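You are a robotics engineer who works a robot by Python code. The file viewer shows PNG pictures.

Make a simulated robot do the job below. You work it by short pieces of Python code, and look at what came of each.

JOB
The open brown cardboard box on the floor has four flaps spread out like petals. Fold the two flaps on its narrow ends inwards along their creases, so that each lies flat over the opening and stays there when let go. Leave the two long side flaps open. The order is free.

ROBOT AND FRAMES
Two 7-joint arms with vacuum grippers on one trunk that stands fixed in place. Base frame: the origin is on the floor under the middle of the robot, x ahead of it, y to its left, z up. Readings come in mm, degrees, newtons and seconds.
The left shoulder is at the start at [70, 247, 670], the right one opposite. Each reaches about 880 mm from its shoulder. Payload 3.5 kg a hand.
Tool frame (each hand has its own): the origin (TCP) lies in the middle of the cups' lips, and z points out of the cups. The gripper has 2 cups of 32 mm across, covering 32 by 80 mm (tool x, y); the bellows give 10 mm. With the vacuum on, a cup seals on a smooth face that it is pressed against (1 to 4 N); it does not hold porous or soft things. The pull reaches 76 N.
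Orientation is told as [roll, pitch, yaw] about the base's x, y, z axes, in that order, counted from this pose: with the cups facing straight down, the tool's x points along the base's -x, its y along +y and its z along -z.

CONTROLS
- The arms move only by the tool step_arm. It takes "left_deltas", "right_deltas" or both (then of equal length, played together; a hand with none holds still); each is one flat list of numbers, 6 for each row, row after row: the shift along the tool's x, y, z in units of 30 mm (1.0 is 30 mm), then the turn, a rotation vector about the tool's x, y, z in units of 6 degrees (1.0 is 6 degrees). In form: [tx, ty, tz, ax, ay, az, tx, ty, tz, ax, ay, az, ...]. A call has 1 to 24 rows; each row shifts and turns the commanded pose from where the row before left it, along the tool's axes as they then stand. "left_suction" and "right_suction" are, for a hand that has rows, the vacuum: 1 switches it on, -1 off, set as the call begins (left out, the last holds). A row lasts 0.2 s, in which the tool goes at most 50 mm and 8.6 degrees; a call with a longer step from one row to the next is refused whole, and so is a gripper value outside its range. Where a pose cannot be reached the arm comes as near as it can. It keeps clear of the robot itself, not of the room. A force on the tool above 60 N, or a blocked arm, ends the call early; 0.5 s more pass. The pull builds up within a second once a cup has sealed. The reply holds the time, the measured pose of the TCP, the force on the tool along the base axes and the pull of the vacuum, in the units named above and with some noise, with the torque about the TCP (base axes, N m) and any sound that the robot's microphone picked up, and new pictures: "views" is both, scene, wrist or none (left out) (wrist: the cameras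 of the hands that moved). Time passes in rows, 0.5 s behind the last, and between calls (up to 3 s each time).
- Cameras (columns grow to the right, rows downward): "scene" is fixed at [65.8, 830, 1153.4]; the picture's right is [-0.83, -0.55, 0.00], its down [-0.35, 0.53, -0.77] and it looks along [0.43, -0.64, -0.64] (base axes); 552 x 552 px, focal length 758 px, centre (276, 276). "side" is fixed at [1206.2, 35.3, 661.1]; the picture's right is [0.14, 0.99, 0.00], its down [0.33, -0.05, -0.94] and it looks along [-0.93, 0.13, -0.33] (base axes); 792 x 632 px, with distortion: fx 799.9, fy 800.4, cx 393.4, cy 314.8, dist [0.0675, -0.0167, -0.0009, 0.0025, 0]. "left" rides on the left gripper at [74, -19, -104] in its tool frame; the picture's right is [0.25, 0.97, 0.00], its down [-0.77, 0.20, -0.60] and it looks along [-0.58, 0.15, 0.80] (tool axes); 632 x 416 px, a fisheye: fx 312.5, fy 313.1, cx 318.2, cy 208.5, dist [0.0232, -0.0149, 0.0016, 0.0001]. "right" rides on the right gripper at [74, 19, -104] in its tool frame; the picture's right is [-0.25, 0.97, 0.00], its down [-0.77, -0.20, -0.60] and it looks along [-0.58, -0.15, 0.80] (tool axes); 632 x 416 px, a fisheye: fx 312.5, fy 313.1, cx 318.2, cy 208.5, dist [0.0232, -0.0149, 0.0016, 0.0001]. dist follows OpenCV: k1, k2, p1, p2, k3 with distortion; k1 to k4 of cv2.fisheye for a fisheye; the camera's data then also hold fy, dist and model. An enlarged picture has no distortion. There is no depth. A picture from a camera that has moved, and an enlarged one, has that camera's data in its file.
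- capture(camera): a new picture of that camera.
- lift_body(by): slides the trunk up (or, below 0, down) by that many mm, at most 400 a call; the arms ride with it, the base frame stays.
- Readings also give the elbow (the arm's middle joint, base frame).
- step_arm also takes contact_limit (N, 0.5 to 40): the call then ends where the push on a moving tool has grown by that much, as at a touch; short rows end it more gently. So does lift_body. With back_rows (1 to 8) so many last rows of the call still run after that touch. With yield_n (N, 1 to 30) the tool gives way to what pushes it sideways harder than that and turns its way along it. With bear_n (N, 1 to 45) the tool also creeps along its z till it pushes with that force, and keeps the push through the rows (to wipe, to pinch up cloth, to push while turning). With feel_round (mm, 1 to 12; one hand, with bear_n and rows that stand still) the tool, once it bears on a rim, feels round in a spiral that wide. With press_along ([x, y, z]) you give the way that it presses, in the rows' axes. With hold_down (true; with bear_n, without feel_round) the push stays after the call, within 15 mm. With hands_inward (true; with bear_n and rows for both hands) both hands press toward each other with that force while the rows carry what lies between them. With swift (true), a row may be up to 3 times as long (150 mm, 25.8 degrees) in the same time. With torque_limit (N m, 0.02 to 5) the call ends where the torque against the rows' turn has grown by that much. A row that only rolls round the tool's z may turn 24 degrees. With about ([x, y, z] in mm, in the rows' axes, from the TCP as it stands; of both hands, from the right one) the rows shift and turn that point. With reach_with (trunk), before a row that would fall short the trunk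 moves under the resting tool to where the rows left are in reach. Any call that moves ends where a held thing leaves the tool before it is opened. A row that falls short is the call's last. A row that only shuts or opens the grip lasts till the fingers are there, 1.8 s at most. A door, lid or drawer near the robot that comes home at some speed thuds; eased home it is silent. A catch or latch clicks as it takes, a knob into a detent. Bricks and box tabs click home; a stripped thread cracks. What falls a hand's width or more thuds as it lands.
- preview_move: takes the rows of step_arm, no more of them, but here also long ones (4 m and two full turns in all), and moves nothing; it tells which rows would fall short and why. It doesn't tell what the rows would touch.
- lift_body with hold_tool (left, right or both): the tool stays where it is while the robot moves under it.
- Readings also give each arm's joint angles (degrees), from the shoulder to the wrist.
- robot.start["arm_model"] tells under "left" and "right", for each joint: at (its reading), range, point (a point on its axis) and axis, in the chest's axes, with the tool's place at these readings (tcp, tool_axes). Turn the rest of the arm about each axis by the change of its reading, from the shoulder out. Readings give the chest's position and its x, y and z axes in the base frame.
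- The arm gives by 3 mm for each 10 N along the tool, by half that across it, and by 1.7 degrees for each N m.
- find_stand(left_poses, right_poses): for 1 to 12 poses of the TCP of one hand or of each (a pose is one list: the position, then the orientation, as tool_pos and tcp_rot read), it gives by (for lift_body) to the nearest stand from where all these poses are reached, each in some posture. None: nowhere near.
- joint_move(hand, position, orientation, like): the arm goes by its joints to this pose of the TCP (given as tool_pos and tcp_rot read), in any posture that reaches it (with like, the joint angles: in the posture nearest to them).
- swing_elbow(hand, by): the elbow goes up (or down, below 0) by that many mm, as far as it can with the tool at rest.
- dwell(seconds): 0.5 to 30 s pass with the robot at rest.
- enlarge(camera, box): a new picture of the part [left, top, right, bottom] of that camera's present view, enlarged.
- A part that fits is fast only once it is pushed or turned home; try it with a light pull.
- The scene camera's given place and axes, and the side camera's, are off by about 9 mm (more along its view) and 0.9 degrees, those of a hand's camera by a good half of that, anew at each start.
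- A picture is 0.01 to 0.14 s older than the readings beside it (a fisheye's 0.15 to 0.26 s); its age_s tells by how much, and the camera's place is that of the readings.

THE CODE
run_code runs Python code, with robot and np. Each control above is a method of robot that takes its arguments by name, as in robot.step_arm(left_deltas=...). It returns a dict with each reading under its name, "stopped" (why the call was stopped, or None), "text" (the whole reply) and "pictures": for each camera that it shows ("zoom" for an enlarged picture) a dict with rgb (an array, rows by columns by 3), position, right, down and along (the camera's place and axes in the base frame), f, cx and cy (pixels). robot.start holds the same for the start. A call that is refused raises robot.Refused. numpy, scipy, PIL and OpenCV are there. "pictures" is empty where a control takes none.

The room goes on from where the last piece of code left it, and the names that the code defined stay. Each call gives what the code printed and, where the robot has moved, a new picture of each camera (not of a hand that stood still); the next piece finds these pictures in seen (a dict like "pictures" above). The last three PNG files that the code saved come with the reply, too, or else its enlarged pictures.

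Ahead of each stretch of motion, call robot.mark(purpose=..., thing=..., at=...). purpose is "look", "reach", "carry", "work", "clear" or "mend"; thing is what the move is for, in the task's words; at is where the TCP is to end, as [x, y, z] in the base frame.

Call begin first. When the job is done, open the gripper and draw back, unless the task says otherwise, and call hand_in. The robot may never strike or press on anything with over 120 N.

Request:
begin()

```text
The code runs in /workdir/runs/start0.
clock: 0.0
left_tool_pos: [543.9, 353.1, 587.3]
left_tcp_rot: [0.0, 0.0, 0.0]
left_wrist_force: [0.5, -0.7, 0.3]
left_ft_torque: [0.03, 0.02, -0.01]
left_pull: 0.1
left_joint angles: [150.5, 6.5, -10.9, 98.8, 0.3, -51.0, -12.9]
left_elbow: [270.2, 293.8, 963.1]
right_tool_pos: [626.1, -104.0, 570.0]
right_tcp_rot: [0.0, 0.1, 0.2]
right_wrist_force: [0.2, -0.6, 0.2]
right_ft_torque: [0.0, 0.03, -0.02]
right_pull: 0.0
right_joint angles: [135.3, -6.5, 19.1, 75.9, 17.2, -58.6, 3.4]
right_elbow: [341.8, -193.0, 900.2]
trunk travel left (down, up): [-166.0, 674.0]
chest position: [0.5, 0.8, 671.0]
chest axes: [[1.0, -0.0002, -0.0002], [0.0002, 1.0, -0.0001], [0.0002, 0.0001, 1.0]]
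at 0 s; pictures: scene, right, left, side
```

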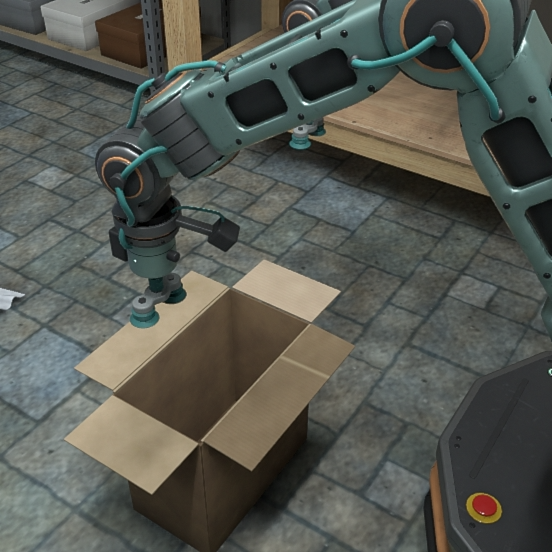

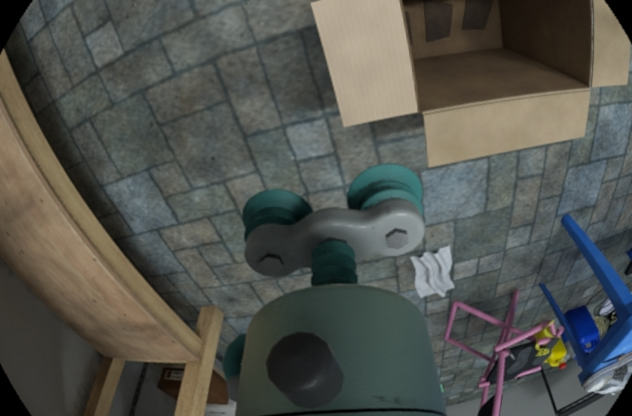

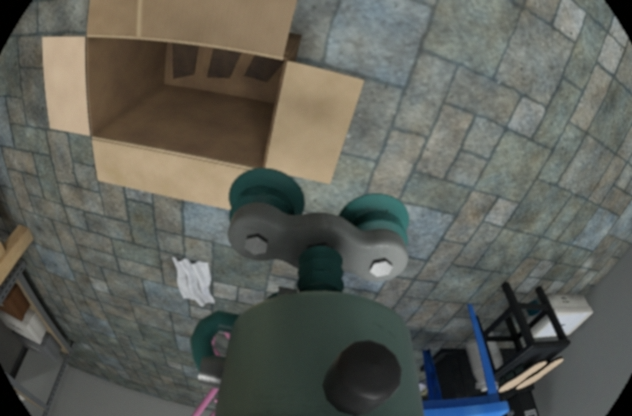

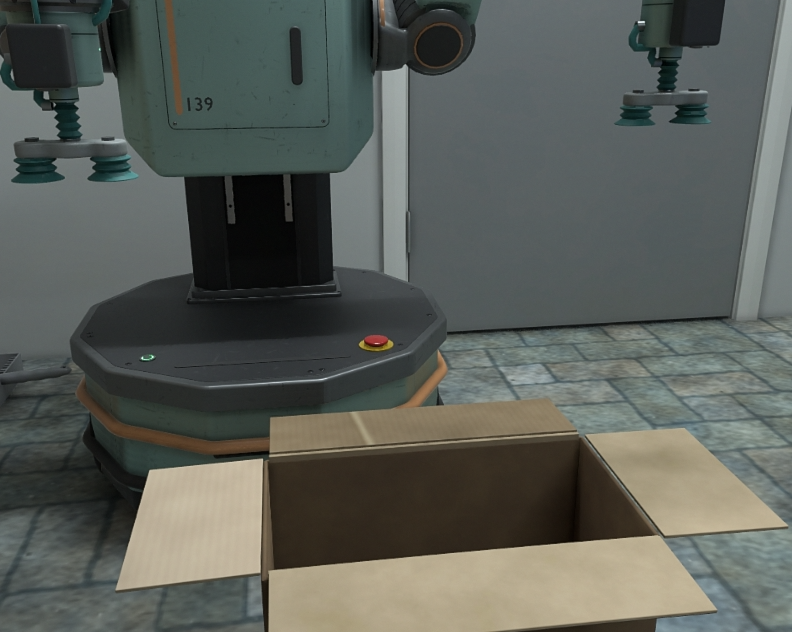

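```python
import json
print(robot.start.keys())
for k,v in robot.start['pictures'].items():
    print(k,{a:(b if a!='rgb' else b.shape) for a,b in v.items()})
print(robot.start['arm_model'])
P0=robot.start['pictures']
from PIL import Image
z1=robot.enlarge(camera='scene',box=[50,240,370,552])
z2=robot.enlarge(camera='side',box=[100,370,460,632])
z3=robot.enlarge(camera='side',box=[450,370,792,632])
for z in (z1,z2,z3):
    print({a:(b if a!='rgb' else b.shape) for a,b in z['pictures']['zoom'].items()})
```

```text
dict_keys(['stopped', 'text', 'clock', 'left_tool_pos', 'left_tcp_rot', 'left_wrist_force', 'left_ft_torque', 'left_pull', 'left_joint angles', 'left_elbow', 'right_tool_pos', 'right_tcp_rot', 'right_wrist_force', 'right_ft_torque', 'right_pull', 'right_joint angles', 'right_elbow', 'trunk travel left (down, up)', 'chest position', 'chest axes', 'pictures', 'arm_model'])
scene {'position': array([  65.8,  830. , 1153.4]), 'right': array([-0.8328, -0.5536,  0.    ]), 'down': array([-0.3519,  0.5294, -0.772 ]), 'along': array([ 0.4274, -0.6429, -0.6357]), 'f': 758.3, 'cx': 276.0, 'cy': 276.0, 'age_s': 0.094, 'rgb': (552, 552, 3)}
right {'position': array([552.1, -84.7, 674. ]), 'right': array([2.536e-01, 9.673e-01, 6.000e-04]), 'down': array([ 0.7706, -0.2024,  0.6043]), 'along': array([ 0.5847, -0.1529, -0.7968]), 'f': 312.5, 'cx': 318.2, 'cy': 208.5, 'fy': 313.1, 'dist': array([ 0.0232, -0.0149,  0.0016,  0.0001]), 'model': 'fisheye', 'age_s': 0.205, 'rgb': (416, 632, 3)}
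left {'position': array([468.4, 334.2, 692.7]), 'right': array([-2.538e-01,  9.672e-01, -6.000e-04]), 'down': array([0.7706, 0.2026, 0.6043]), 'along': array([ 0.5847,  0.1529, -0.7968]), 'f': 312.5, 'cx': 318.2, 'cy': 208.5, 'fy': 313.1, 'dist': array([ 0.0232, -0.0149,  0.0016,  0.0001]), 'model': 'fisheye', 'age_s': 0.235, 'rgb': (416, 632, 3)}
side {'position': array([1206.2,   35.3,  661.1]), 'right': array([0.1355, 0.9908, 0.    ]), 'down': array([ 0.3296, -0.0451, -0.943 ]), 'along': array([-0.9343,  0.1278, -0.3327]), 'f': 799.9, 'cx': 393.4, 'cy': 314.8, 'fy': 800.4, 'dist': array([ 0.0675, -0.0167, -0.0009,  0.0025,  0.    ]), 'model': 'radial', 'age_s': 0.081, 'rgb': (632, 792, 3)}
{'left': {'at': [150.5, 6.47, -10.89, 98.82, 0.29, -51.04, -12.89], 'range': [[-66.0, 170.0], [-23.0, 147.0], [-147.0, 147.0], [2.0, 144.0], [-84.0, 84.0], [-115.0, 115.0], [-172.0, 172.0]], 'point': [[69.9, 174.1, 0.1], [69.9, 246.6, 0.1], [122.3, 258.7, 92.8], [270.9, 292.7, 293.5], [484.3, 340.1, 156.7], [543.2, 353.6, 107.8], [543.3, 353.6, 52.8]], 'axis': [[0.0, -1.0, -0.0001], [-0.8704, 0.0, 0.4923], [-0.4892, -0.1125, -0.8649], [-0.2189, 0.9758, -0.0032], [0.6129, 0.14, 0.7777], [0.2227, -0.9749, -0.0001], [-0.0002, -0.0001, 1.0]], 'slides': [False, False, False, False, False, False, False], 'tcp': [543.3, 353.6, -82.2], 'tool_axes': [[-1.0, 0.0003, -0.0002], [0.0003, 1.0, 0.0001], [0.0002, 0.0001, -1.0]]}, 'right': {'at': [135.33, -6.48, 19.09, 75.89, 17.18, -58.61, 3.36], 'range': [[-66.0, 170.0], [-23.0, 147.0], [-147.0, 147.0], [2.0, 144.0], [-84.0, 84.0], [-115.0, 115.0], [-172.0, 172.0]], 'point': [[69.9, -174.3, 0.1], [69.9, -246.8, 0.1], [144.7, -234.7, 75.8], [339.5, -196.4, 231.1], [559.7, -107.7, 130.3], [625.9, -103.8, 89.9], [625.9, -103.8, 34.9]], 'axis': [[0.0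, -1.0, -0.0001], [0.7113, 0.0001, -0.7029], [0.6984, 0.1128, 0.7068], [-0.3076, 0.939, 0.1541], [-0.5197, -0.0301, -0.8538], [0.0584, -0.9983, -0.0004], [0.0002, 0.0004, -1.0]], 'slides': [False, False, False, False, False, False, False], 'tcp': [626.0, -103.7, -100.1], 'tool_axes': [[-1.0, 0.0002, -0.0002], [0.0002, 1.0, 0.0004], [0.0002, 0.0004, -1.0]]}}
{'position': array([  65.8,  830. , 1153.4]), 'right': array([-0.8328, -0.5536,  0.    ]), 'down': array([-0.3519,  0.5294, -0.772 ]), 'along': array([ 0.4274, -0.6429, -0.6357]), 'f': 1308.1, 'cx': 389.9, 'cy': 75.9, 'age_s': 0.094, 'rgb': (552, 552, 3)}
{'position': array([1206.2,   35.3,  661.1]), 'right': array([0.1355, 0.9908, 0.    ]), 'down': array([ 0.3296, -0.0451, -0.943 ]), 'along': array([-0.9343,  0.1278, -0.3327]), 'f': 1768.8, 'cx': 644.8, 'cy': -68.0, 'age_s': 0.081, 'rgb': (632, 792, 3)}
{'position': array([1206.2,   35.3,  661.1]), 'right': array([0.1355, 0.9908, 0.    ]), 'down': array([ 0.3296, -0.0451, -0.943 ]), 'along': array([-0.9343,  0.1278, -0.3327]), 'f': 1888.6, 'cx': -131.7, 'cy': -115.4, 'age_s': 0.081, 'rgb': (632, 792, 3)}
at 0 s; pictures: 002_zoom.png, 003_zoom.png, 004_zoom.png
```

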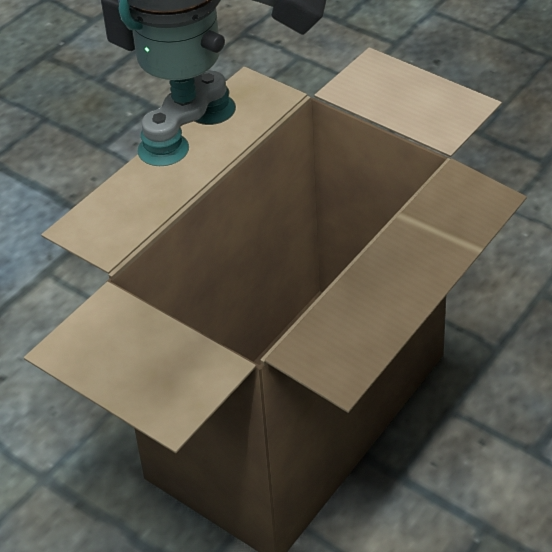

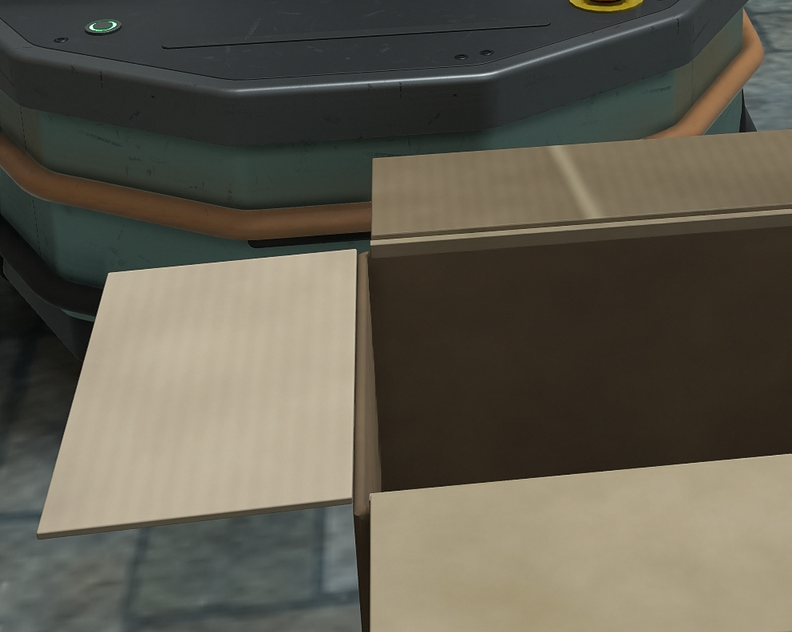

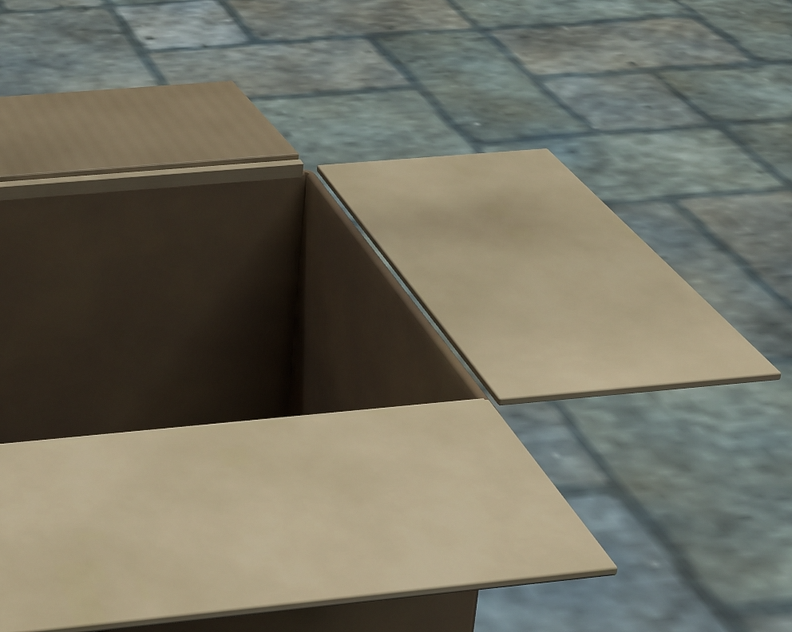

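```python
import cv2
def ray(c,u,v):
    if c.get('model')=='fisheye':
        K=np.array([[c['f'],0,c['cx']],[0,c['fy'],c['cy']],[0,0,1]])
        p=cv2.fisheye.undistortPoints(np.array([[[u,v]]],float),K,np.array(c['dist'],float))[0,0]
    elif c.get('model')=='radial':
        K=np.array([[c['f'],0,c['cx']],[0,c['fy'],c['cy']],[0,0,1]])
        p=cv2.undistortPoints(np.array([[[u,v]]],float),K,np.array(c['dist'],float))[0,0]
    else:
        p=[(u-c['cx'])/c['f'],(v-c['cy'])/c['f']]
    d=np.array(c['right'])*p[0]+np.array(c['down'])*p[1]+np.array(c['along'])
    return np.array(c['position'],float),d/np.linalg.norm(d)
def proj(c,P):
    P=np.atleast_2d(np.array(P,float))-c['position']
    Q=np.stack([P@c['right'],P@c['down'],P@c['along']],1)
    if c.get('model')=='fisheye':
        K=np.array([[c['f'],0,c['cx']],[0,c['fy'],c['cy']],[0,0,1]])
        return cv2.fisheye.projectPoints(Q[None],np.zeros(3),np.zeros(3),K,np.array(c['dist'],float))[0][0]
    if c.get('model')=='radial':
        K=np.array([[c['f'],0,c['cx']],[0,c['fy'],c['cy']],[0,0,1]])
        return cv2.projectPoints(Q,np.zeros(3),np.zeros(3),K,np.array(c['dist'],float))[0][:,0]
    return np.stack([Q[:,0]/Q[:,2]*c['f']+c['cx'],Q[:,1]/Q[:,2]*c['f']+c['cy']],1)
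def tri(rs):
    A=np.zeros((3,3));b=np.zeros(3)
    for o,d in rs:
        M=np.eye(3)-np.outer(d,d);A+=M;b+=M@o
    p=np.linalg.solve(A,b)
    return p,[round(float(np.linalg.norm(np.cross(p-o,d))),1) for o,d in rs]
Z1,Z2,Z3=[z['pictures']['zoom'] for z in (z1,z2,z3)]
np.set_printoptions(precision=1,suppress=True)
pts={
'R_tip_near':[(Z1,501,102),(Z2,108,273)],
'R_tip_far':[(Z1,369,47.5),(Z2,37,535)],
'R_h_near':[(Z1,450,155),(Z2,356,249)],
'R_h_far':[(Z1,315,94.5),(Z2,352,499)],
'L_tip_near':[(Z1,177,451),(Z3,547,149)],
'L_tip_far':[(Z1,24,357.5),(Z3,780,375)],
'L_h_near':[(Z1,254,365),(Z3,318,165)],
'L_h_far':[(Z1,108,281),(Z3,499,400)],
'N_tip_R':[(Z1,526,198),(Z2,373,158)],
'N_tip_L':[(Z1,349,411),(Z3,233,81)],
'F_tip_R':[(Z1,245,67),(Z2,371,493)],
'F_tip_L':[(Z1,41,235),(Z3,617,570)],
}
for k,v in pts.items():
    print(k,*tri([ray(*a) for a in v]))
zl=robot.enlarge(camera='left',box=[20,0,380,230]);ZL=zl['pictures']['zoom']
zr=robot.enlarge(camera='right',box=[290,0,632,200]);ZR=zr['pictures']['zoom']
```

```text
R_tip_near [536.8 -93.2 278. ] [7.0, 7.0]
R_tip_far [702.1 -92.9 276.6] [6.0, 6.0]
R_h_near [535.9   8.8 281.7] [6.4, 6.4]
R_h_far [700.6   8.9 280.3] [4.8, 4.8]
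L_tip_near [531.8 422.1 286.6] [2.7, 2.7]
L_tip_far [697.5 423.6 285.3] [1.8, 1.8]
L_h_near [533.4 321.7 286. ] [4.6, 4.6]
L_h_far [698.  322.  284.6] [2.5, 2.5]
N_tip_R [446.3  15.7 278.6] [7.3, 7.3]
N_tip_L [443.8 314.  283. ] [4.3, 4.3]
F_tip_R [760.4  29.4 316.4] [18.8, 18.8]
F_tip_L [785.4 316.6 286.8] [2.0, 2.0]
at 0 s; pictures: 005_zoom.png, 006_zoom.png
```

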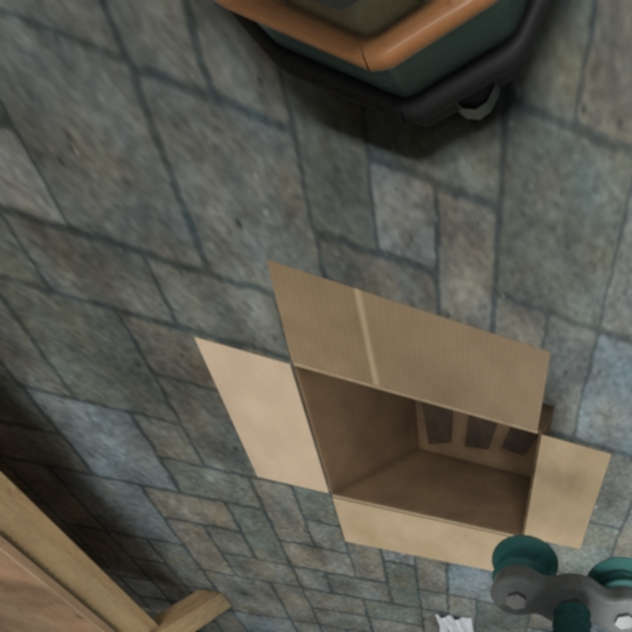

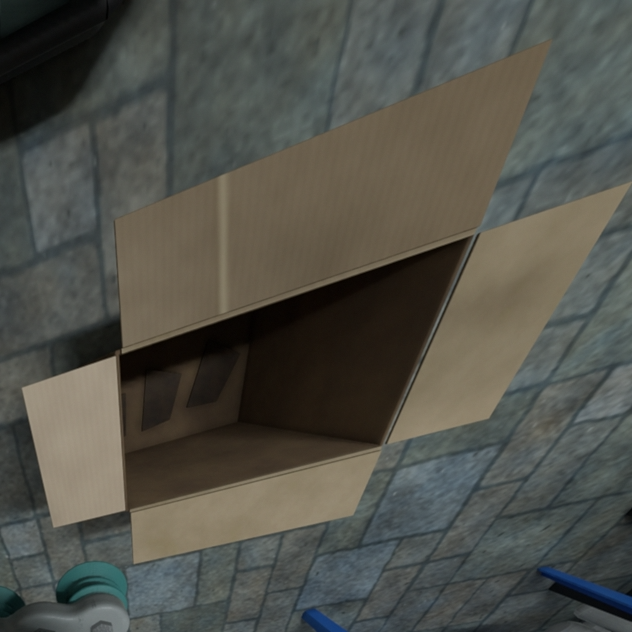

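```python
for Z in (ZL,ZR): print({a:(b if a!='rgb' else b.shape) for a,b in Z.items()})
add={
'R_tip_near':[(ZL,195,337),(ZR,22,388)],
'R_tip_far':[(ZL,257,476),(ZR,54,527)],
'R_h_near':[(ZL,290,362),(ZR,116,354)],
'R_h_far':[(ZL,329,492),(ZR,125,510)],
'L_tip_near':[(ZL,611,454)],
'L_tip_far':[(ZL,582,548),(ZR,490,418)],
'L_h_near':[(ZL,541,435),(ZR,480,233)],
'L_h_far':[(ZR,388,443)],
'N_tip_R':[(ZL,269,261),(ZR,115,219)],
'N_tip_L':[(ZL,549,353),(ZR,551,40)],
'F_tip_R':[(ZL,346,542),(ZR,134,564)],
'F_tip_L':[(ZR,354,514)],
}
allp={k:pts[k]+add[k] for k in pts}
allp['F_tip_R']=[pts['F_tip_R'][0]]+add['F_tip_R']
for k,v in add.items():
    if len(v)>1: print(k,*tri([ray(*a) for a in v]))
from scipy.optimize import least_squares
from scipy.spatial.transform import Rotation as Rot
cid={id(Z1):0,id(Z2):1,id(Z3):1,id(ZL):2,id(ZR):3}
names=list(allp)
def camadj(c,d):
    R=Rot.from_rotvec(np.radians(d[3:])).as_matrix()
    e={k:v for k,v in c.items()}
    e['position']=c['position']+d[:3]
    for k in('right','down','along'): e[k]=R@c[k]
    return e
sig=np.array([[6,6,6,.55,.55,.55]]*2+[[3.3,3.3,3.3,.3,.3,.3]]*2)
def res(x):
    D=x[:24].reshape(4,6);X=x[24:].reshape(-1,3);r=list((D/sig).ravel())
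    for k,p in zip(names,X):
        for c,u,v in allp[k]:
            r+=list((proj(camadj(c,D[cid[id(c)]]),p)[0]-[u,v])/1.2)
    return np.array(r)
x0=np.r_[np.zeros(24),np.array([tri([ray(*a) for a in allp[k]])[0] for k in names]).ravel()]
s=least_squares(res,x0)
print(s.cost);print(s.x[:24].reshape(4,6))
for k,p in zip(names,s.x[24:].reshape(-1,3)):print(k,p)
a=robot.enlarge(camera='side',box=[0,60,160,200]);b=robot.enlarge(camera='side',box=[590,20,740,140]);c=robot.enlarge(camera='scene',box=[95,190,255,350])
ZA,ZB,ZC=[z['pictures']['zoom'] for z in (a,b,c)]
```

```text
{'position': array([468.4, 334.2, 692.7]), 'right': array([-0.3,  1. , -0. ]), 'down': array([0.8, 0.2, 0.6]), 'along': array([ 0.6,  0.2, -0.8]), 'f': 265.6, 'cx': 569.6, 'cy': 569.6, 'age_s': 0.235, 'rgb': (632, 632, 3)}
{'position': array([552.1, -84.7, 674. ]), 'right': array([0.3, 1. , 0. ]), 'down': array([ 0.8, -0.2,  0.6]), 'along': array([ 0.6, -0.2, -0.8]), 'f': 280.8, 'cx': 29.6, 'cy': 602.1, 'age_s': 0.205, 'rgb': (632, 632, 3)}
R_tip_near [549.9 -92.2 286. ] [0.8, 0.8]
R_tip_far [714.1 -90.6 287.1] [0.2, 0.2]
R_h_near [547.3   8.9 289.6] [0.4, 0.4]
R_h_far [713.7   9.  288.5] [0.4, 0.4]
L_tip_far [711.9 420.9 289.1] [0.1, 0.1]
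L_h_near [547.8 314.5 293. ] [0.9, 0.9]
N_tip_R [460.6  15.1 287.2] [1.5, 1.5]
N_tip_L [460.  306.8 290.9] [0.9, 0.9]
F_tip_R [801.8  17.  293.1] [0.6, 0.6]
10.881150402175763
[[ 5.5 -2.   3.  -0.4 -0.2  0.2]
 [ 0.7  2.4  1.5 -0.1 -0.4 -0.1]
 [-1.7  1.3  0.3 -0.1  0.1 -0. ]
 [-0.2 -1.4 -1.7  0.  -0.   0.1]]
R_tip_near [548.8 -93.2 285.5]
R_tip_far [713.4 -92.2 285.9]
R_h_near [547.    7.4 287.8]
R_h_far [712.7   8.3 288.5]
L_tip_near [545.5 416.4 289. ]
L_tip_far [710.2 417.7 289.4]
L_h_near [546.8 316.1 289.4]
L_h_far [710.8 316.9 289.7]
N_tip_R [459.   14.  284.6]
N_tip_L [457.8 309.  285.8]
F_tip_R [799.5  15.7 292.3]
F_tip_L [797.5 311.2 293. ]
at 0 s; pictures: 007_zoom.png, 008_zoom.png, 009_zoom.png
```

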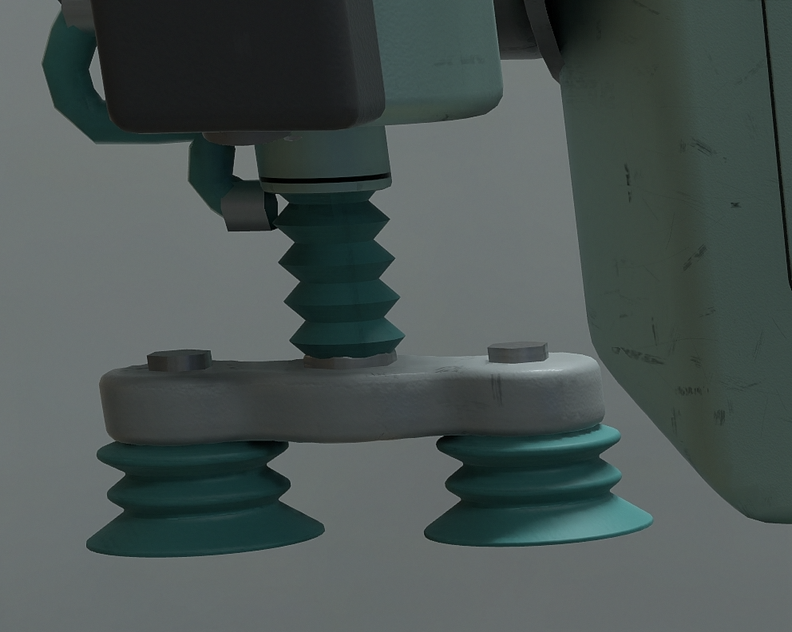

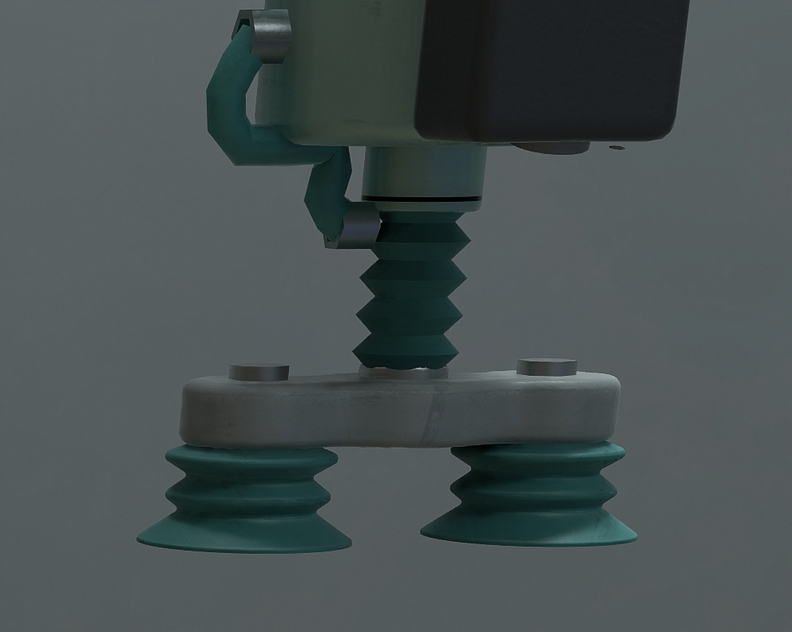

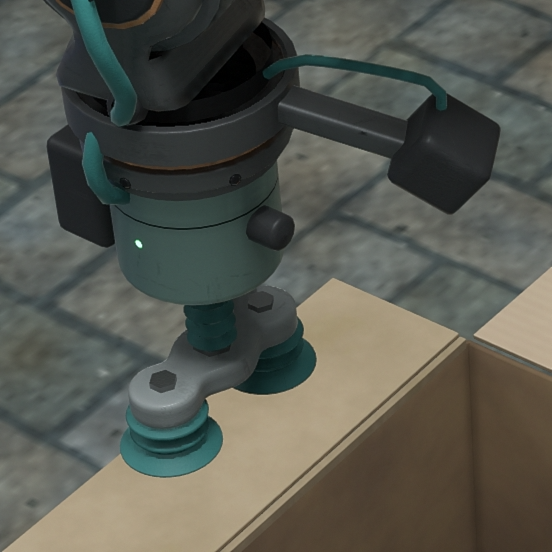

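```python
cid.update({id(ZA):1,id(ZB):1,id(ZC):0})
rd=[z1,z2,z3,zl,zr,a,b,c]
print(a.keys())
Lp=np.array(robot.start['left_tool_pos']);Rp=np.array(robot.start['right_tool_pos'])
Lp=(Lp+np.array([543.3,353.6,-82.2])+[.3,.4,670.6])/2;Rp=(Rp+np.array([626,-103.7,-100.1])+[.3,.4,670.6])/2
known=[(ZA,205.5,538,Rp+[0,-24,0]),(ZA,539,528,Rp+[0,24,0]),(ZB,244,542,Lp+[0,-24,0]),(ZB,529,538,Lp+[0,24,0]),(ZC,171,439,Lp+[0,24,0]),(ZC,267,358,Lp+[0,-24,0])]
def res2(x):
    D=x[:24].reshape(4,6);r=list(res(x))
    for c_,u,v,p in known:
        r+=list((proj(camadj(c_,D[cid[id(c_)]]),p)[0]-[u,v])/(c_['f']/700*0.8))
    return np.array(r)
s=least_squares(res2,s.x)
D=s.x[:24].reshape(4,6);X=dict(zip(names,s.x[24:].reshape(-1,3)))
np.set_printoptions(precision=2,suppress=True)
print(s.cost);print(D)
for k in X:print(k,X[k])
def onz(c_,u,v,z,i):
    o,d=ray(camadj(c_,D[i]),u,v);return o+d*(z-o[2])/d[2]
print('bench edge',[onz(P0['right'],u,v,z,3) for u,v in((60,200),(190,355)) for z in (150,250)])
print('bench edge scene',[onz(P0['scene'],u,v,z,0) for u,v in((330,125),(480,172)) for z in (150,250)])
for phi in (25,35,45):
    print(phi,robot.find_stand(left_poses=[[629,455,215,-phi,0,0],[629,410,215,-phi,0,0],[629,255,288,0,0,0]],right_poses=[[630,-130,215,phi,0,0],[630,-85,215,phi,0,0],[630,70,288,0,0,0]])['text'])
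e1=robot.enlarge(camera='side',box=[220,430,320,510]);e2=robot.enlarge(camera='side',box=[540,405,640,485]);e3=robot.enlarge(camera='side',box=[220,540,320,620])
```

```text
dict_keys(['stopped', 'text', '4.56 times; it has an f, cx and cy of its own', 'pictures'])
17.44201610710793
[[ 6.2  -8.73  3.22 -0.57 -0.15  0.21]
 [-6.74  0.49  7.85 -0.32 -0.41 -0.1 ]
 [-3.27 -2.08  4.33 -0.41  0.1  -0.08]
 [-2.44 -3.63  3.28  0.05  0.02  0.07]]
R_tip_near [546.13 -95.66 295.02]
R_tip_far [709.36 -94.69 295.24]
R_h_near [544.38   4.13 296.94]
R_h_far [708.59   5.12 297.52]
L_tip_near [542.79 410.12 296.86]
L_tip_far [706.23 411.45 297.22]
L_h_near [544.15 310.49 297.59]
L_h_far [706.89 311.43 297.92]
N_tip_R [457.21  10.63 293.82]
N_tip_L [455.8  303.48 294.11]
F_tip_R [794.61  12.56 301.38]
F_tip_L [792.91 305.87 301.17]
bench edge [array([ 734.75, -846.46,  150.  ]), array([ 699.64, -702.68,  250.  ]), array([1525.04, -879.85,  150.  ]), array([1340.06, -729.73,  250.  ])]
bench edge scene [array([1013.74, -862.3 ,  150.  ]), array([ 920.19, -695.05,  250.  ]), array([ 567.66, -859.01,  150.  ]), array([ 518.42, -692.09,  250.  ])]
25 by: None
35 by: None
45 by: None
at 0 s; pictures: scene, side, 013_zoom.png, 014_zoom.png, 015_zoom.png
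```

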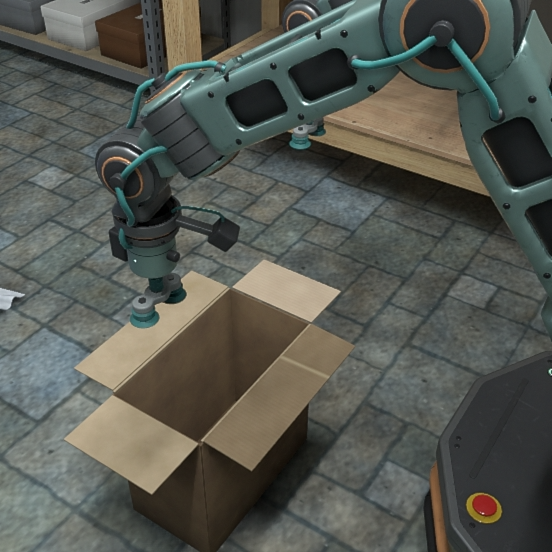

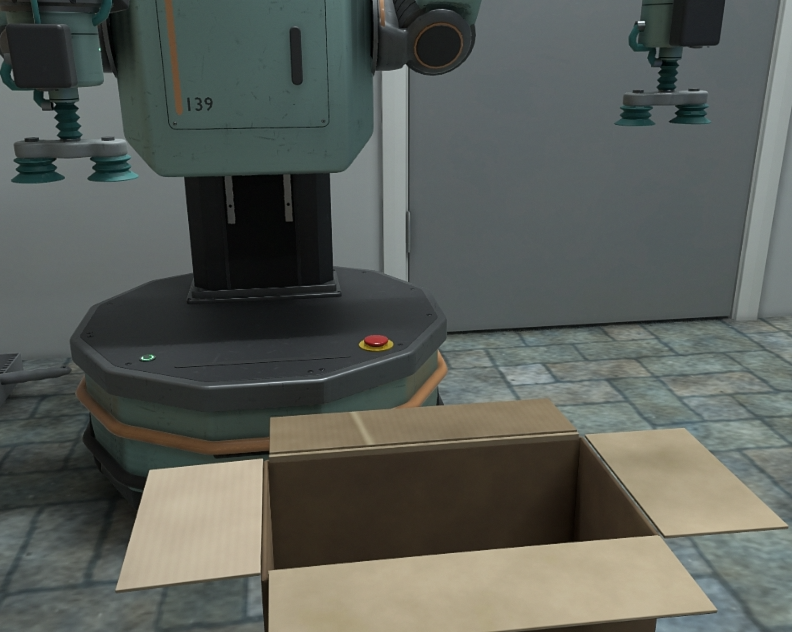

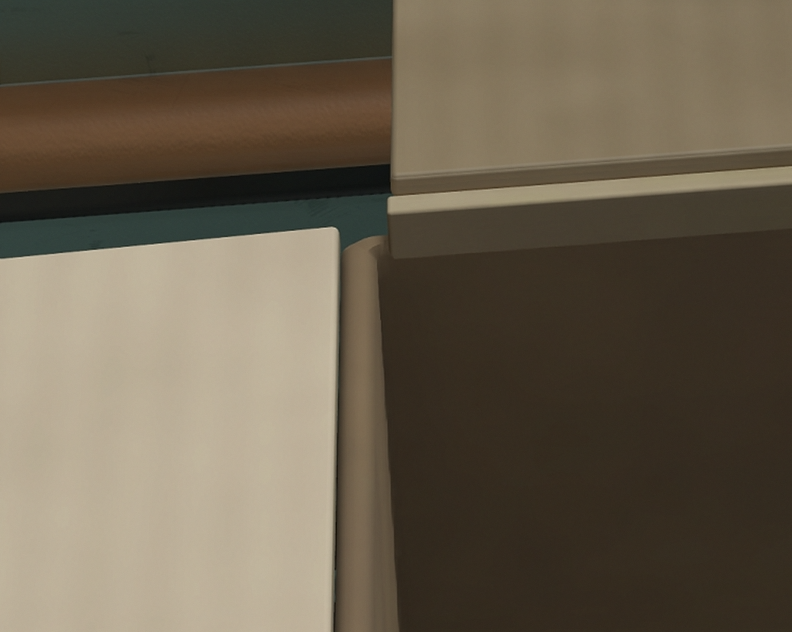

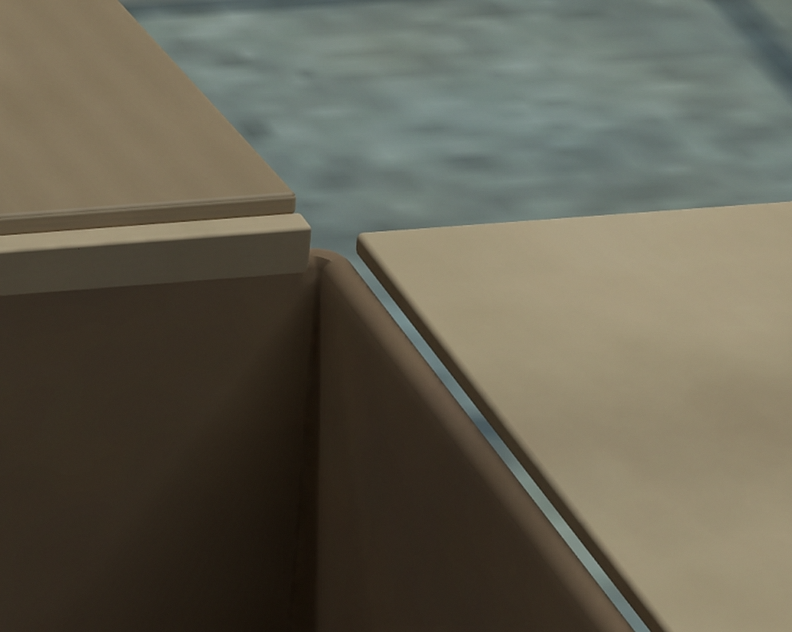

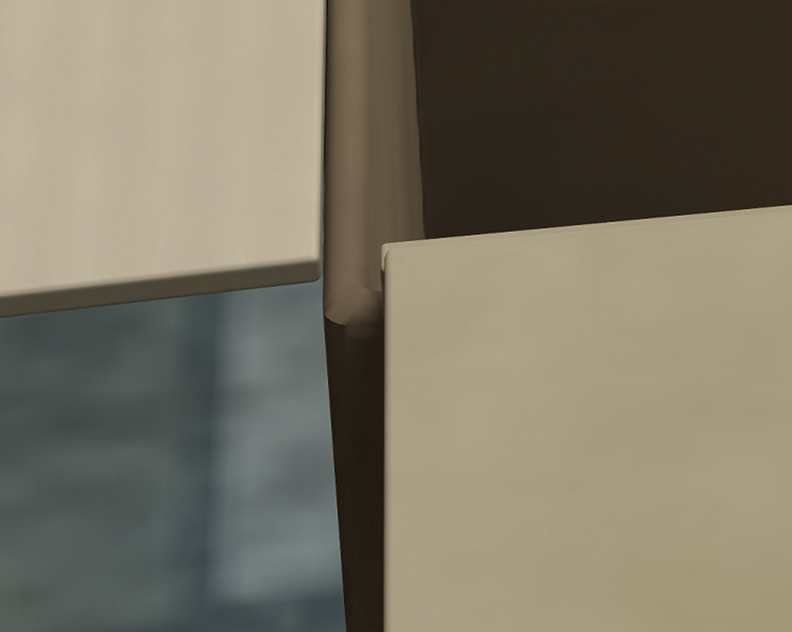

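```python
for p in ([629,455,235,-35,0,0],[629,410,235,-35,0,0],[610,450,240,-25,0,0],[600,450,240,-35,0,0],[626,460,255,0,0,0],[629,255,288,0,0,0],[629,340,380,-15,0,0]):
    print('L',p,robot.find_stand(left_poses=[p])['text'])
for p in ([629,-130,235,35,0,0],[629,-90,235,35,0,0],[629,70,288,0,0,0],[629,-20,380,15,0,0]):
    print('R',p,robot.find_stand(right_poses=[p])['text'])
AM=robot.start['arm_model']
def fk(h,q,chest):
    m=AM[h];R=np.eye(3);t=np.zeros(3);P=[]
    for i in range(7):
        p=np.array(m['point'][i]);ax=np.array(m['axis'][i]);P.append(R@p+t+chest)
        Ri=Rot.from_rotvec(ax/np.linalg.norm(ax)*np.radians(q[i]-m['at'][i])).as_matrix()
        t=R@(p-Ri@p)+t;R=R@Ri
    return R@np.array(m['tcp'])+t+chest,R@np.array(m['tool_axes']).T,np.array(P)
R0=np.diag([-1.,1,-1])
def RM(rpy): return Rot.from_euler('xyz',rpy,degrees=True).as_matrix()@R0
def ik(h,p,R,chest,q0):
    rg=np.array(AM[h]['range'])
    def f(q):
        a_,b_,_=fk(h,q,chest)
        return np.r_[a_-p,np.degrees(Rot.from_matrix(b_@R.T).as_rotvec())*3,(q-q0)*0.02]
    s_=least_squares(f,np.clip(q0,rg[:,0]+.1,rg[:,1]-.1),bounds=(rg[:,0],rg[:,1]))
    return s_.x,np.linalg.norm(s_.fun[:6])
for cz in (671,600,550,510):
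    for p in ([626,450,235,-35,0,0],[626,450,240,-25,0,0],[626,460,255,0,0,0]):
        print(cz,p,*ik('left',np.array(p[:3]),RM(p[3:]),np.array([0,0,cz]),np.array(AM['left']['at'])))
```

```text
L [629, 455, 235, -35, 0, 0] by: None
L [629, 410, 235, -35, 0, 0] by: -100.0
L [610, 450, 240, -25, 0, 0] by: -100.0
L [600, 450, 240, -35, 0, 0] by: -100.0
L [626, 460, 255, 0, 0, 0] by: -100.0
L [629, 255, 288, 0, 0, 0] by: -100.0
L [629, 340, 380, -15, 0, 0] by: -100.0
R [629, -130, 235, 35, 0, 0] by: -100.0
R [629, -90, 235, 35, 0, 0] by: -100.0
R [629, 70, 288, 0, 0, 0] by: None
R [629, -20, 380, 15, 0, 0] by: -100.0
671 [626, 450, 235, -35, 0, 0] [ 67.75  30.22  40.63  11.08  -0.3  -79.62 -36.58] 1.9800614955433764
671 [626, 450, 240, -25, 0, 0] [ 82.4   33.07  20.08  35.73 -10.28 -61.38 -24.69] 0.05309370533177618
671 [626, 460, 255, 0, 0, 0] [ 97.01  19.57  -6.33  56.88  -5.12 -39.64 -16.89] 0.014297968515768093
600 [626, 450, 235, -35, 0, 0] [ 87.8   38.59  26.2   38.96  -9.97 -70.25 -25.87] 0.0502194576362925
600 [626, 450, 240, -25, 0, 0] [ 97.2   34.57  10.85  49.66 -12.38 -59.35 -21.48] 0.02934991064426369
600 [626, 460, 255, 0, 0, 0] [107.8   18.88  -9.26  65.24  -4.27 -41.53 -17.89] 0.009837058932701946
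550 [626, 450, 235, -35, 0, 0] [ 97.67  39.99  20.11  46.99 -11.18 -69.62 -23.1 ] 0.036720722300060585
550 [626, 450, 240, -25, 0, 0] [105.69  34.7    6.86  55.5  -11.94 -60.35 -20.55] 0.02323215860375552
550 [626, 460, 255, 0, 0, 0] [114.49  18.22 -10.96  68.96  -3.66 -44.2  -18.45] 0.008416101955367338
510 [626, 450, 235, -35, 0, 0] [104.55  40.41  16.61  51.26 -10.99 -70.38 -21.68] 0.031114179127155573
510 [626, 450, 240, -25, 0, 0] [111.7   34.55   4.57  58.67 -11.14 -62.07 -19.98] 0.020433757542863376
510 [626, 460, 255, 0, 0, 0] [119.36  17.61 -12.15  70.85  -3.23 -47.   -18.81] 0.00789365971023918
at 0 s; pictures: scene, side
```

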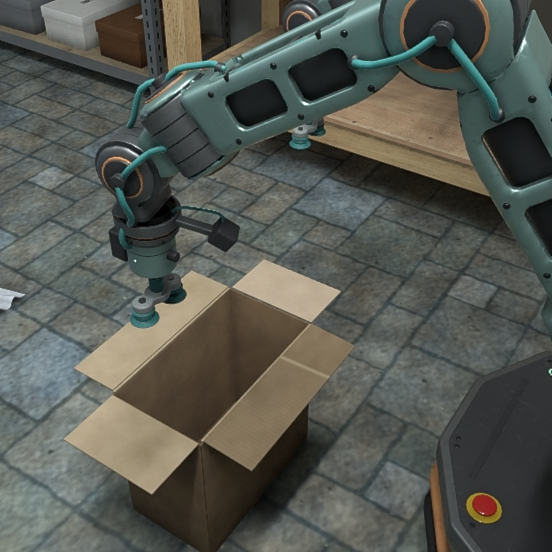

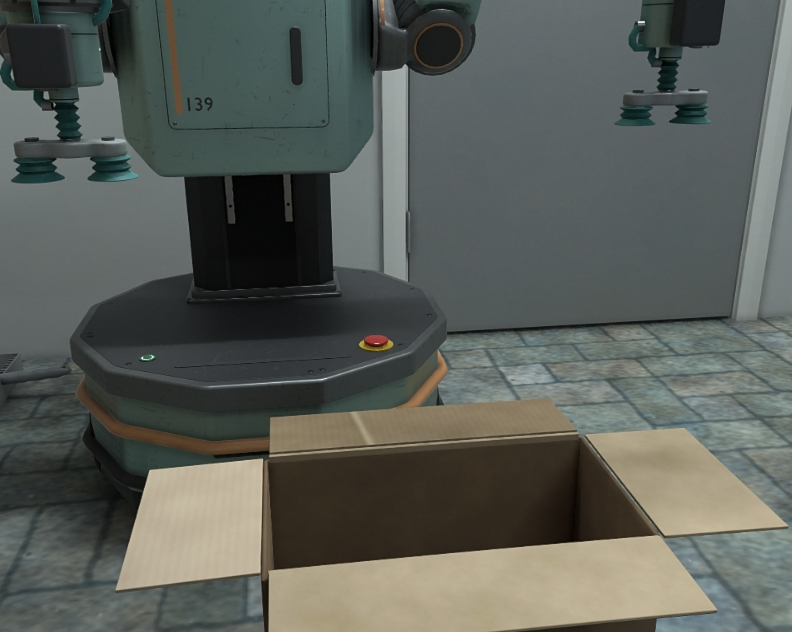

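```python
g1=robot.enlarge(camera='left',box=[210,140,430,300])['pictures']['zoom']
g2=robot.enlarge(camera='right',box=[220,140,440,300])['pictures']['zoom']
g3=robot.enlarge(camera='scene',box=[110,340,322,552])['pictures']['zoom']
for g in (g1,g2,g3): print(g['position'],g['f'],g['cx'],g['cy'],g['rgb'].shape)
```

```text
[468.4 334.2 692.7] 838.1 310.2 281.6 (632, 632, 3)
[552.1 -84.7 674. ] 837.0 279.2 281.4 (632, 632, 3)
[  65.8  830.  1153.4] 1974.5 432.2 -166.6 (552, 552, 3)
at 0 s; pictures: 029_zoom.png, 030_zoom.png, 031_zoom.png
```

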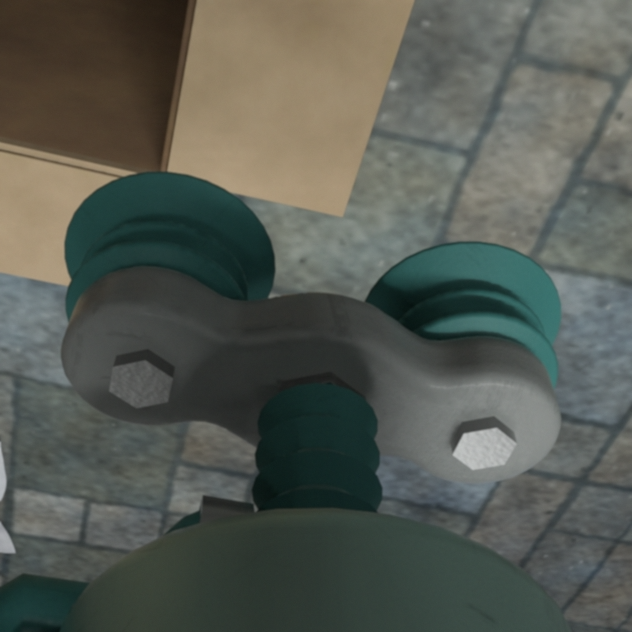

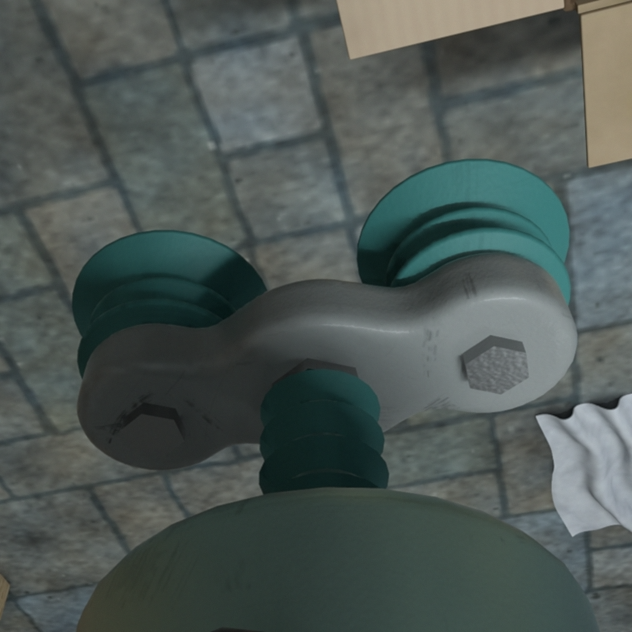

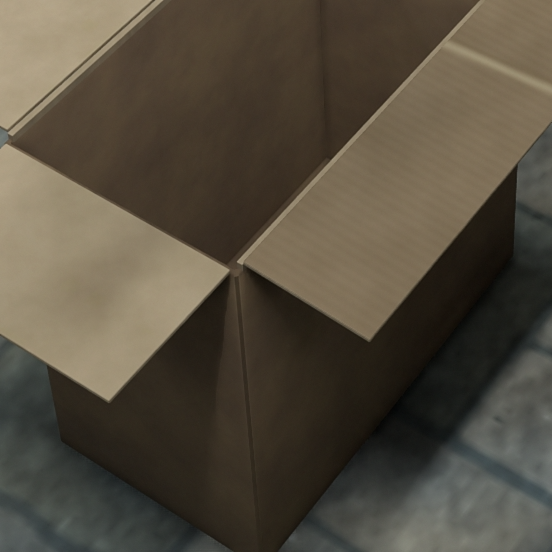

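```python
cid.update({id(g1):2,id(g2):3,id(g3):0})
Ll=g1['position']-np.array([-74,-19,104]);Rr=g2['position']-np.array([-74,19,104])
known2=[(g1,169.5,255,Ll+[0,-24,0]),(g1,461,322,Ll+[0,24,0]),(g2,170,308,Rr+[0,-24,0]),(g2,464,241,Rr+[0,24,0])]
def res3(x):
    D=x[:24].reshape(4,6);r=list(res2(x));X=dict(zip(names,x[24:].reshape(-1,3)))
    for c_,u,v,p in known2:
        r+=list((proj(camadj(c_,D[cid[id(c_)]]),p)[0]-[u,v])/5)
    p=X['L_h_far']*[1,1,0]+[2.5,-1,0];r+=list((proj(camadj(g3,D[0]),p)[0]-[61,440])/2.5)
    p=X['R_h_near']*[1,1,0]+[-2.5,1,0];r+=list((proj(camadj(g3,D[0]),p)[0]-[514,260])/2.5)
    zs=np.array([X[k][2] for k in names if '_h_' in k]);r+=list((zs-zs.mean())/.4)
    return np.array(r)
s=least_squares(res3,s.x)
D=s.x[:24].reshape(4,6);X=dict(zip(names,s.x[24:].reshape(-1,3)))
print(s.cost);print(D)
for k in X:print(k,X[k])
for cz in (571,530):
    for p in ([626,60,297,0,0,0],[626,90,270,0,0,0],[626,90,270,10,0,0],[610,90,270,0,0,0],[626,60,275,-20,0,0]):
        q,e=ik('right',np.array(p[:3]),RM(p[3:]),np.array([0,0,cz]),np.array(AM['right']['at']))
        print(cz,p,q,round(e,2),fk('right',q,np.array([0,0,cz]))[2][3])
```

```text
23.03763563533383
[[ 8.32 -7.89  2.29 -0.7  -0.02  0.18]
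 [-7.29 -0.3   5.92 -0.38 -0.23 -0.17]
 [-4.95 -1.95  2.72 -0.56  0.   -0.09]
 [-3.81 -4.24  2.35  0.13  0.04 -0.03]]
R_tip_near [544.92 -95.82 295.64]
R_tip_far [708.02 -95.09 295.4 ]
R_h_near [543.06   3.95 297.49]
R_h_far [707.37   4.62 297.57]
L_tip_near [541.96 409.48 296.87]
L_tip_far [705.32 410.69 296.78]
L_h_near [543.28 309.92 297.63]
L_h_far [706.02 310.65 297.61]
N_tip_R [456.32  10.47 294.58]
N_tip_L [455.16 302.88 294.48]
F_tip_R [793.29  11.91 301.34]
F_tip_L [791.93 305.01 300.62]
571 [626, 60, 297, 0, 0, 0] [107.69 -23.    28.38  50.8   33.99 -51.46   2.42] 0.07 [386.   -93.61 643.24]
571 [626, 90, 270, 0, 0, 0] [100.03 -23.    39.81  42.89  49.14 -42.99 -10.31] 12.03 [390.21 -88.88 603.57]
571 [626, 90, 270, 10, 0, 0] [105.45 -20.99  25.99  53.08  15.68 -46.56  14.24] 0.01 [ 394.11 -106.11  631.75]
571 [610, 90, 270, 0, 0, 0] [ 99.82 -23.    43.73  43.8   54.66 -40.43 -12.97] 6.57 [389.47 -87.42 603.67]
571 [626, 60, 275, -20, 0, 0] [ 93.89 -23.    61.    35.09  80.63 -14.66 -32.64] 41.11 [388.4  -82.16 577.69]
530 [626, 60, 297, 0, 0, 0] [113.85 -23.    26.24  54.36  27.41 -55.21   8.1 ] 0.03 [377.02 -94.57 635.42]
530 [626, 90, 270, 0, 0, 0] [105.44 -23.    39.16  45.37  48.3  -47.27  -8.24] 10.36 [385.88 -89.14 592.44]
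530 [626, 90, 270, 10, 0, 0] [110.52 -20.1   27.91  55.68  16.11 -48.8   14.88] 0.01 [ 389.03 -110.38  620.27]
530 [610, 90, 270, 0, 0, 0] [105.4  -23.    42.92  46.46  53.88 -44.98 -10.87] 5.05 [384.99 -87.72 593.33]
530 [626, 60, 275, -20, 0, 0] [ 99.   -23.    60.1   37.22  82.32 -19.41 -32.17] 40.17 [386.7  -82.39 564.65]
at 0 s; pictures: none, as the robot has not moved
```

```python
HY={'left':307.0,'right':7.5};HZ=296.0;SG={'left':1,'right':-1};XC=601.0;FL=103.0
def orient(h,phi,psi):
    return Rot.from_euler('x',-SG[h]*phi,degrees=True).as_matrix()@Rot.from_euler('z',-SG[h]*psi,degrees=True).as_matrix()@R0
ang=np.radians(np.arange(0,360,10))
def ring(cy,r,z): return np.stack([r*np.cos(ang),cy+r*np.sin(ang),0*ang+z],1)
TP=np.vstack([ring(c_,r,z) for c_ in(-24,24) for r,z in((16,0),(16,-1.5),(13,-8),(13,-13),(12,-17),(12,-26),(4.5,-30))])
def sm(t): t=np.clip(t,0,1);return t*t*(3-2*t)
def ramp(t,k=.2):
    t=np.clip(t,0,1);v=1/(1-k)
    return v*t*t/(2*k) if t<k else (1-v*(1-t)**2/(2*k) if t>1-k else v*(t-k/2))
def foldpose(h,th,gap=0):
    phi=30-16*sm((th-20)/160);psi=90*ramp((th-45)/125);rc=82-4*sm(th/90)
    R=orient(h,phi,psi);t=np.radians(th)
    er=np.array([0,SG[h]*np.cos(t),np.sin(t)]);en=np.array([0,-SG[h]*np.sin(t),np.cos(t)])
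    cup=R@np.array([0,-SG[h]*24,0]);W=TP@R.T-cup
    m=(W@er+rc)<FL
    n=-(W[m]@en).max()-1.5-gap
    return np.array([XC,HY[h],HZ])+er*rc+en*n-cup,R
def rows(start,poses):
    p,R=start;out=[]
    for p2,R2 in poses:
        out+=list(R.T@(p2-p)/30)+list(np.degrees(Rot.from_matrix(R.T@R2).as_rotvec())/6);p,R=p2,R2
    return [float(v) for v in out]
def meas(r,h): return np.array(r[h+'_tool_pos'],float),RM(r[h+'_tcp_rot'])
def mx(rw):
    a_=np.array(rw).reshape(-1,6);return len(a_),np.linalg.norm(a_[:,:3],axis=1).max()*30,np.linalg.norm(a_[:,3:],axis=1).max()*6
for th in range(0,211,15): print(th,foldpose('left',th)[0],foldpose('right',th)[0])
robot.mark(purpose='reach',thing='the two flaps on the narrow ends of the box',at=[float(v) for v in foldpose('left',0,12)[0]])
r=robot.lift_body(by=-110);print(r['text'])
from scipy.interpolate import CubicSpline
from scipy.spatial.transform import Slerp
def approach(h,st,N=16):
    pe,Re=foldpose(h,0,11);sg=SG[h]
    K=np.array([st[0],pe+[(st[0][0]-pe[0])*.2,sg*48,110],pe+[0,sg*52,38],pe+[0,sg*36,4],pe])
    d=np.r_[0,np.cumsum(np.linalg.norm(np.diff(K,axis=0),axis=1))];cs=CubicSpline(d/d[-1],K,bc_type='natural')
    sl=Slerp([0,1],Rot.from_matrix([st[1],Re]))
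    w=np.array([.5,1,1.3,1.4,1.4,1.4,1.3,1.2,1,.9,.8,.7,.6,.55,.5,.35]);T=np.cumsum(w)/w.sum()
    return [(cs(t),sl(min(1,t/.7)).as_matrix()) for t in T]
st={h:meas(r,h) for h in SG};AP={h:approach(h,st[h]) for h in SG}
for h in SG:
    for p,R in AP[h]:
        W=TP@R.T+p;u=(W[:,1]-HY[h])*SG[h];print(h,p,round(np.hypot(np.maximum(u-FL,0),W[:,2]-HZ).min(),1))
RW={h:rows(st[h],AP[h]) for h in SG};print([mx(RW[h]) for h in SG])
print(robot.preview_move(left_deltas=RW['left'],right_deltas=RW['right'])['text'])
PV={h:rows(st[h],AP[h][3::4]+[foldpose(h,t) for t in range(15,216,15)]) for h in SG}
print(robot.preview_move(left_deltas=PV['left'],right_deltas=PV['right'])['text'])
```

```text
0 [601.   409.78 253.98] [601.   -95.28 253.98]
15 [601.   414.05 277.74] [601.   -99.55 277.74]
30 [601.   410.41 302.94] [601.   -95.91 302.94]
45 [601.   398.87 326.65] [601.   -84.37 326.65]
60 [602.7  382.92 344.64] [602.7  -68.42 344.64]
75 [607.51 364.69 357.19] [607.51 -50.19 357.19]
90 [612.73 342.38 365.65] [612.73 -27.88 365.65]
105 [617.29 317.14 368.68] [617.29  -2.64 368.68]
120 [620.96 290.96 365.18] [620.96  23.54 365.18]
135 [623.52 266.14 355.07] [623.52  48.36 355.07]
150 [624.81 245.1  338.97] [624.81  69.4  338.97]
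165 [625.   232.27 317.75] [625.    82.23 317.75]
180 [625.   229.   301.37] [625.    85.5  301.37]
195 [625.   229.26 284.75] [625.    85.24 284.75]
210 [625.   233.14 267.92] [625.    81.36 267.92]
clock: 1.9
left_tool_pos: [544.0, 352.9, 479.1]
left_tcp_rot: [0.0, 0.0, 0.0]
left_wrist_force: [0.4, 0.0, -0.3]
left_ft_torque: [0.0, 0.01, -0.02]
left_pull: 0.0
left_joint angles: [150.4, 6.4, -10.9, 98.7, 0.3, -51.0, -12.9]
left_elbow: [274.6, 292.7, 851.8]
right_tool_pos: [625.8, -103.6, 460.5]
right_tcp_rot: [0.0, 0.1, 0.2]
right_wrist_force: [0.0, 0.1, -0.5]
right_ft_torque: [-0.03, -0.02, 0.0]
right_pull: 0.1
right_joint angles: [135.3, -6.5, 19.2, 75.9, 17.3, -58.5, 3.3]
right_elbow: [339.0, -195.0, 793.5]
trunk travel left (down, up): [-56.0, 784.0]
chest position: [-0.3, -0.5, 560.3]
chest axes: [[1.0, 0.0, -0.0002], [0.0, 1.0, -0.0001], [0.0002, 0.0001, 1.0]]
left [547.08 361.2  472.02] 175.0
left [553.21 377.63 457.77] 158.9
left [561.07 398.2  438.9 ] 139.8
left [569.32 418.6  417.76] 120.9
left [577.21 436.3  395.4 ] 103.0
left [584.64 450.41 371.39] 84.7
left [591.02 459.49 347.26] 66.9
left [596.15 463.87 323.22] 48.9
left [599.34 464.28 301.89] 32.5
left [600.97 461.92 281.71] 18.2
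left [601.29 457.26 263.69] 17.3
left [601.1  450.05 250.82] 21.2
left [600.94 440.63 244.36] 16.7
left [600.91 429.5  242.28] 13.3
left [600.95 418.1  242.39] 13.1
left [601.   409.78 242.98] 12.5
right [ 624.07 -107.1   452.46] 156.7
right [ 620.65 -114.02  436.36] 141.4
right [ 616.34 -122.7   415.37] 122.0
right [ 612.04 -131.31  392.62] 102.0
right [ 608.26 -138.8   369.65] 82.8
right [ 605.17 -144.8   346.38] 64.3
right [ 603.02 -148.48  324.32] 47.3
right [ 601.69 -149.44  303.25] 31.5
right [ 601.07 -147.92  284.92] 19.9
right [ 600.9  -144.27  267.98] 16.3
right [ 600.94 -138.42  254.64] 20.9
right [ 601.   -130.53  246.49] 19.1
right [ 601.03 -121.46  243.07] 14.7
right [ 601.03 -111.73  242.16] 13.3
right [ 601.01 -102.17  242.47] 13.0
right [601.   -95.28 242.98] 12.5
[(16, np.float64(30.50700504216127), np.float64(4.026845637583896)), (16, np.float64(24.703267413715672), np.float64(4.026978352168106))]
every row is in reach
every row is in reach
at 2 s; pictures: scene, right, left, side
```

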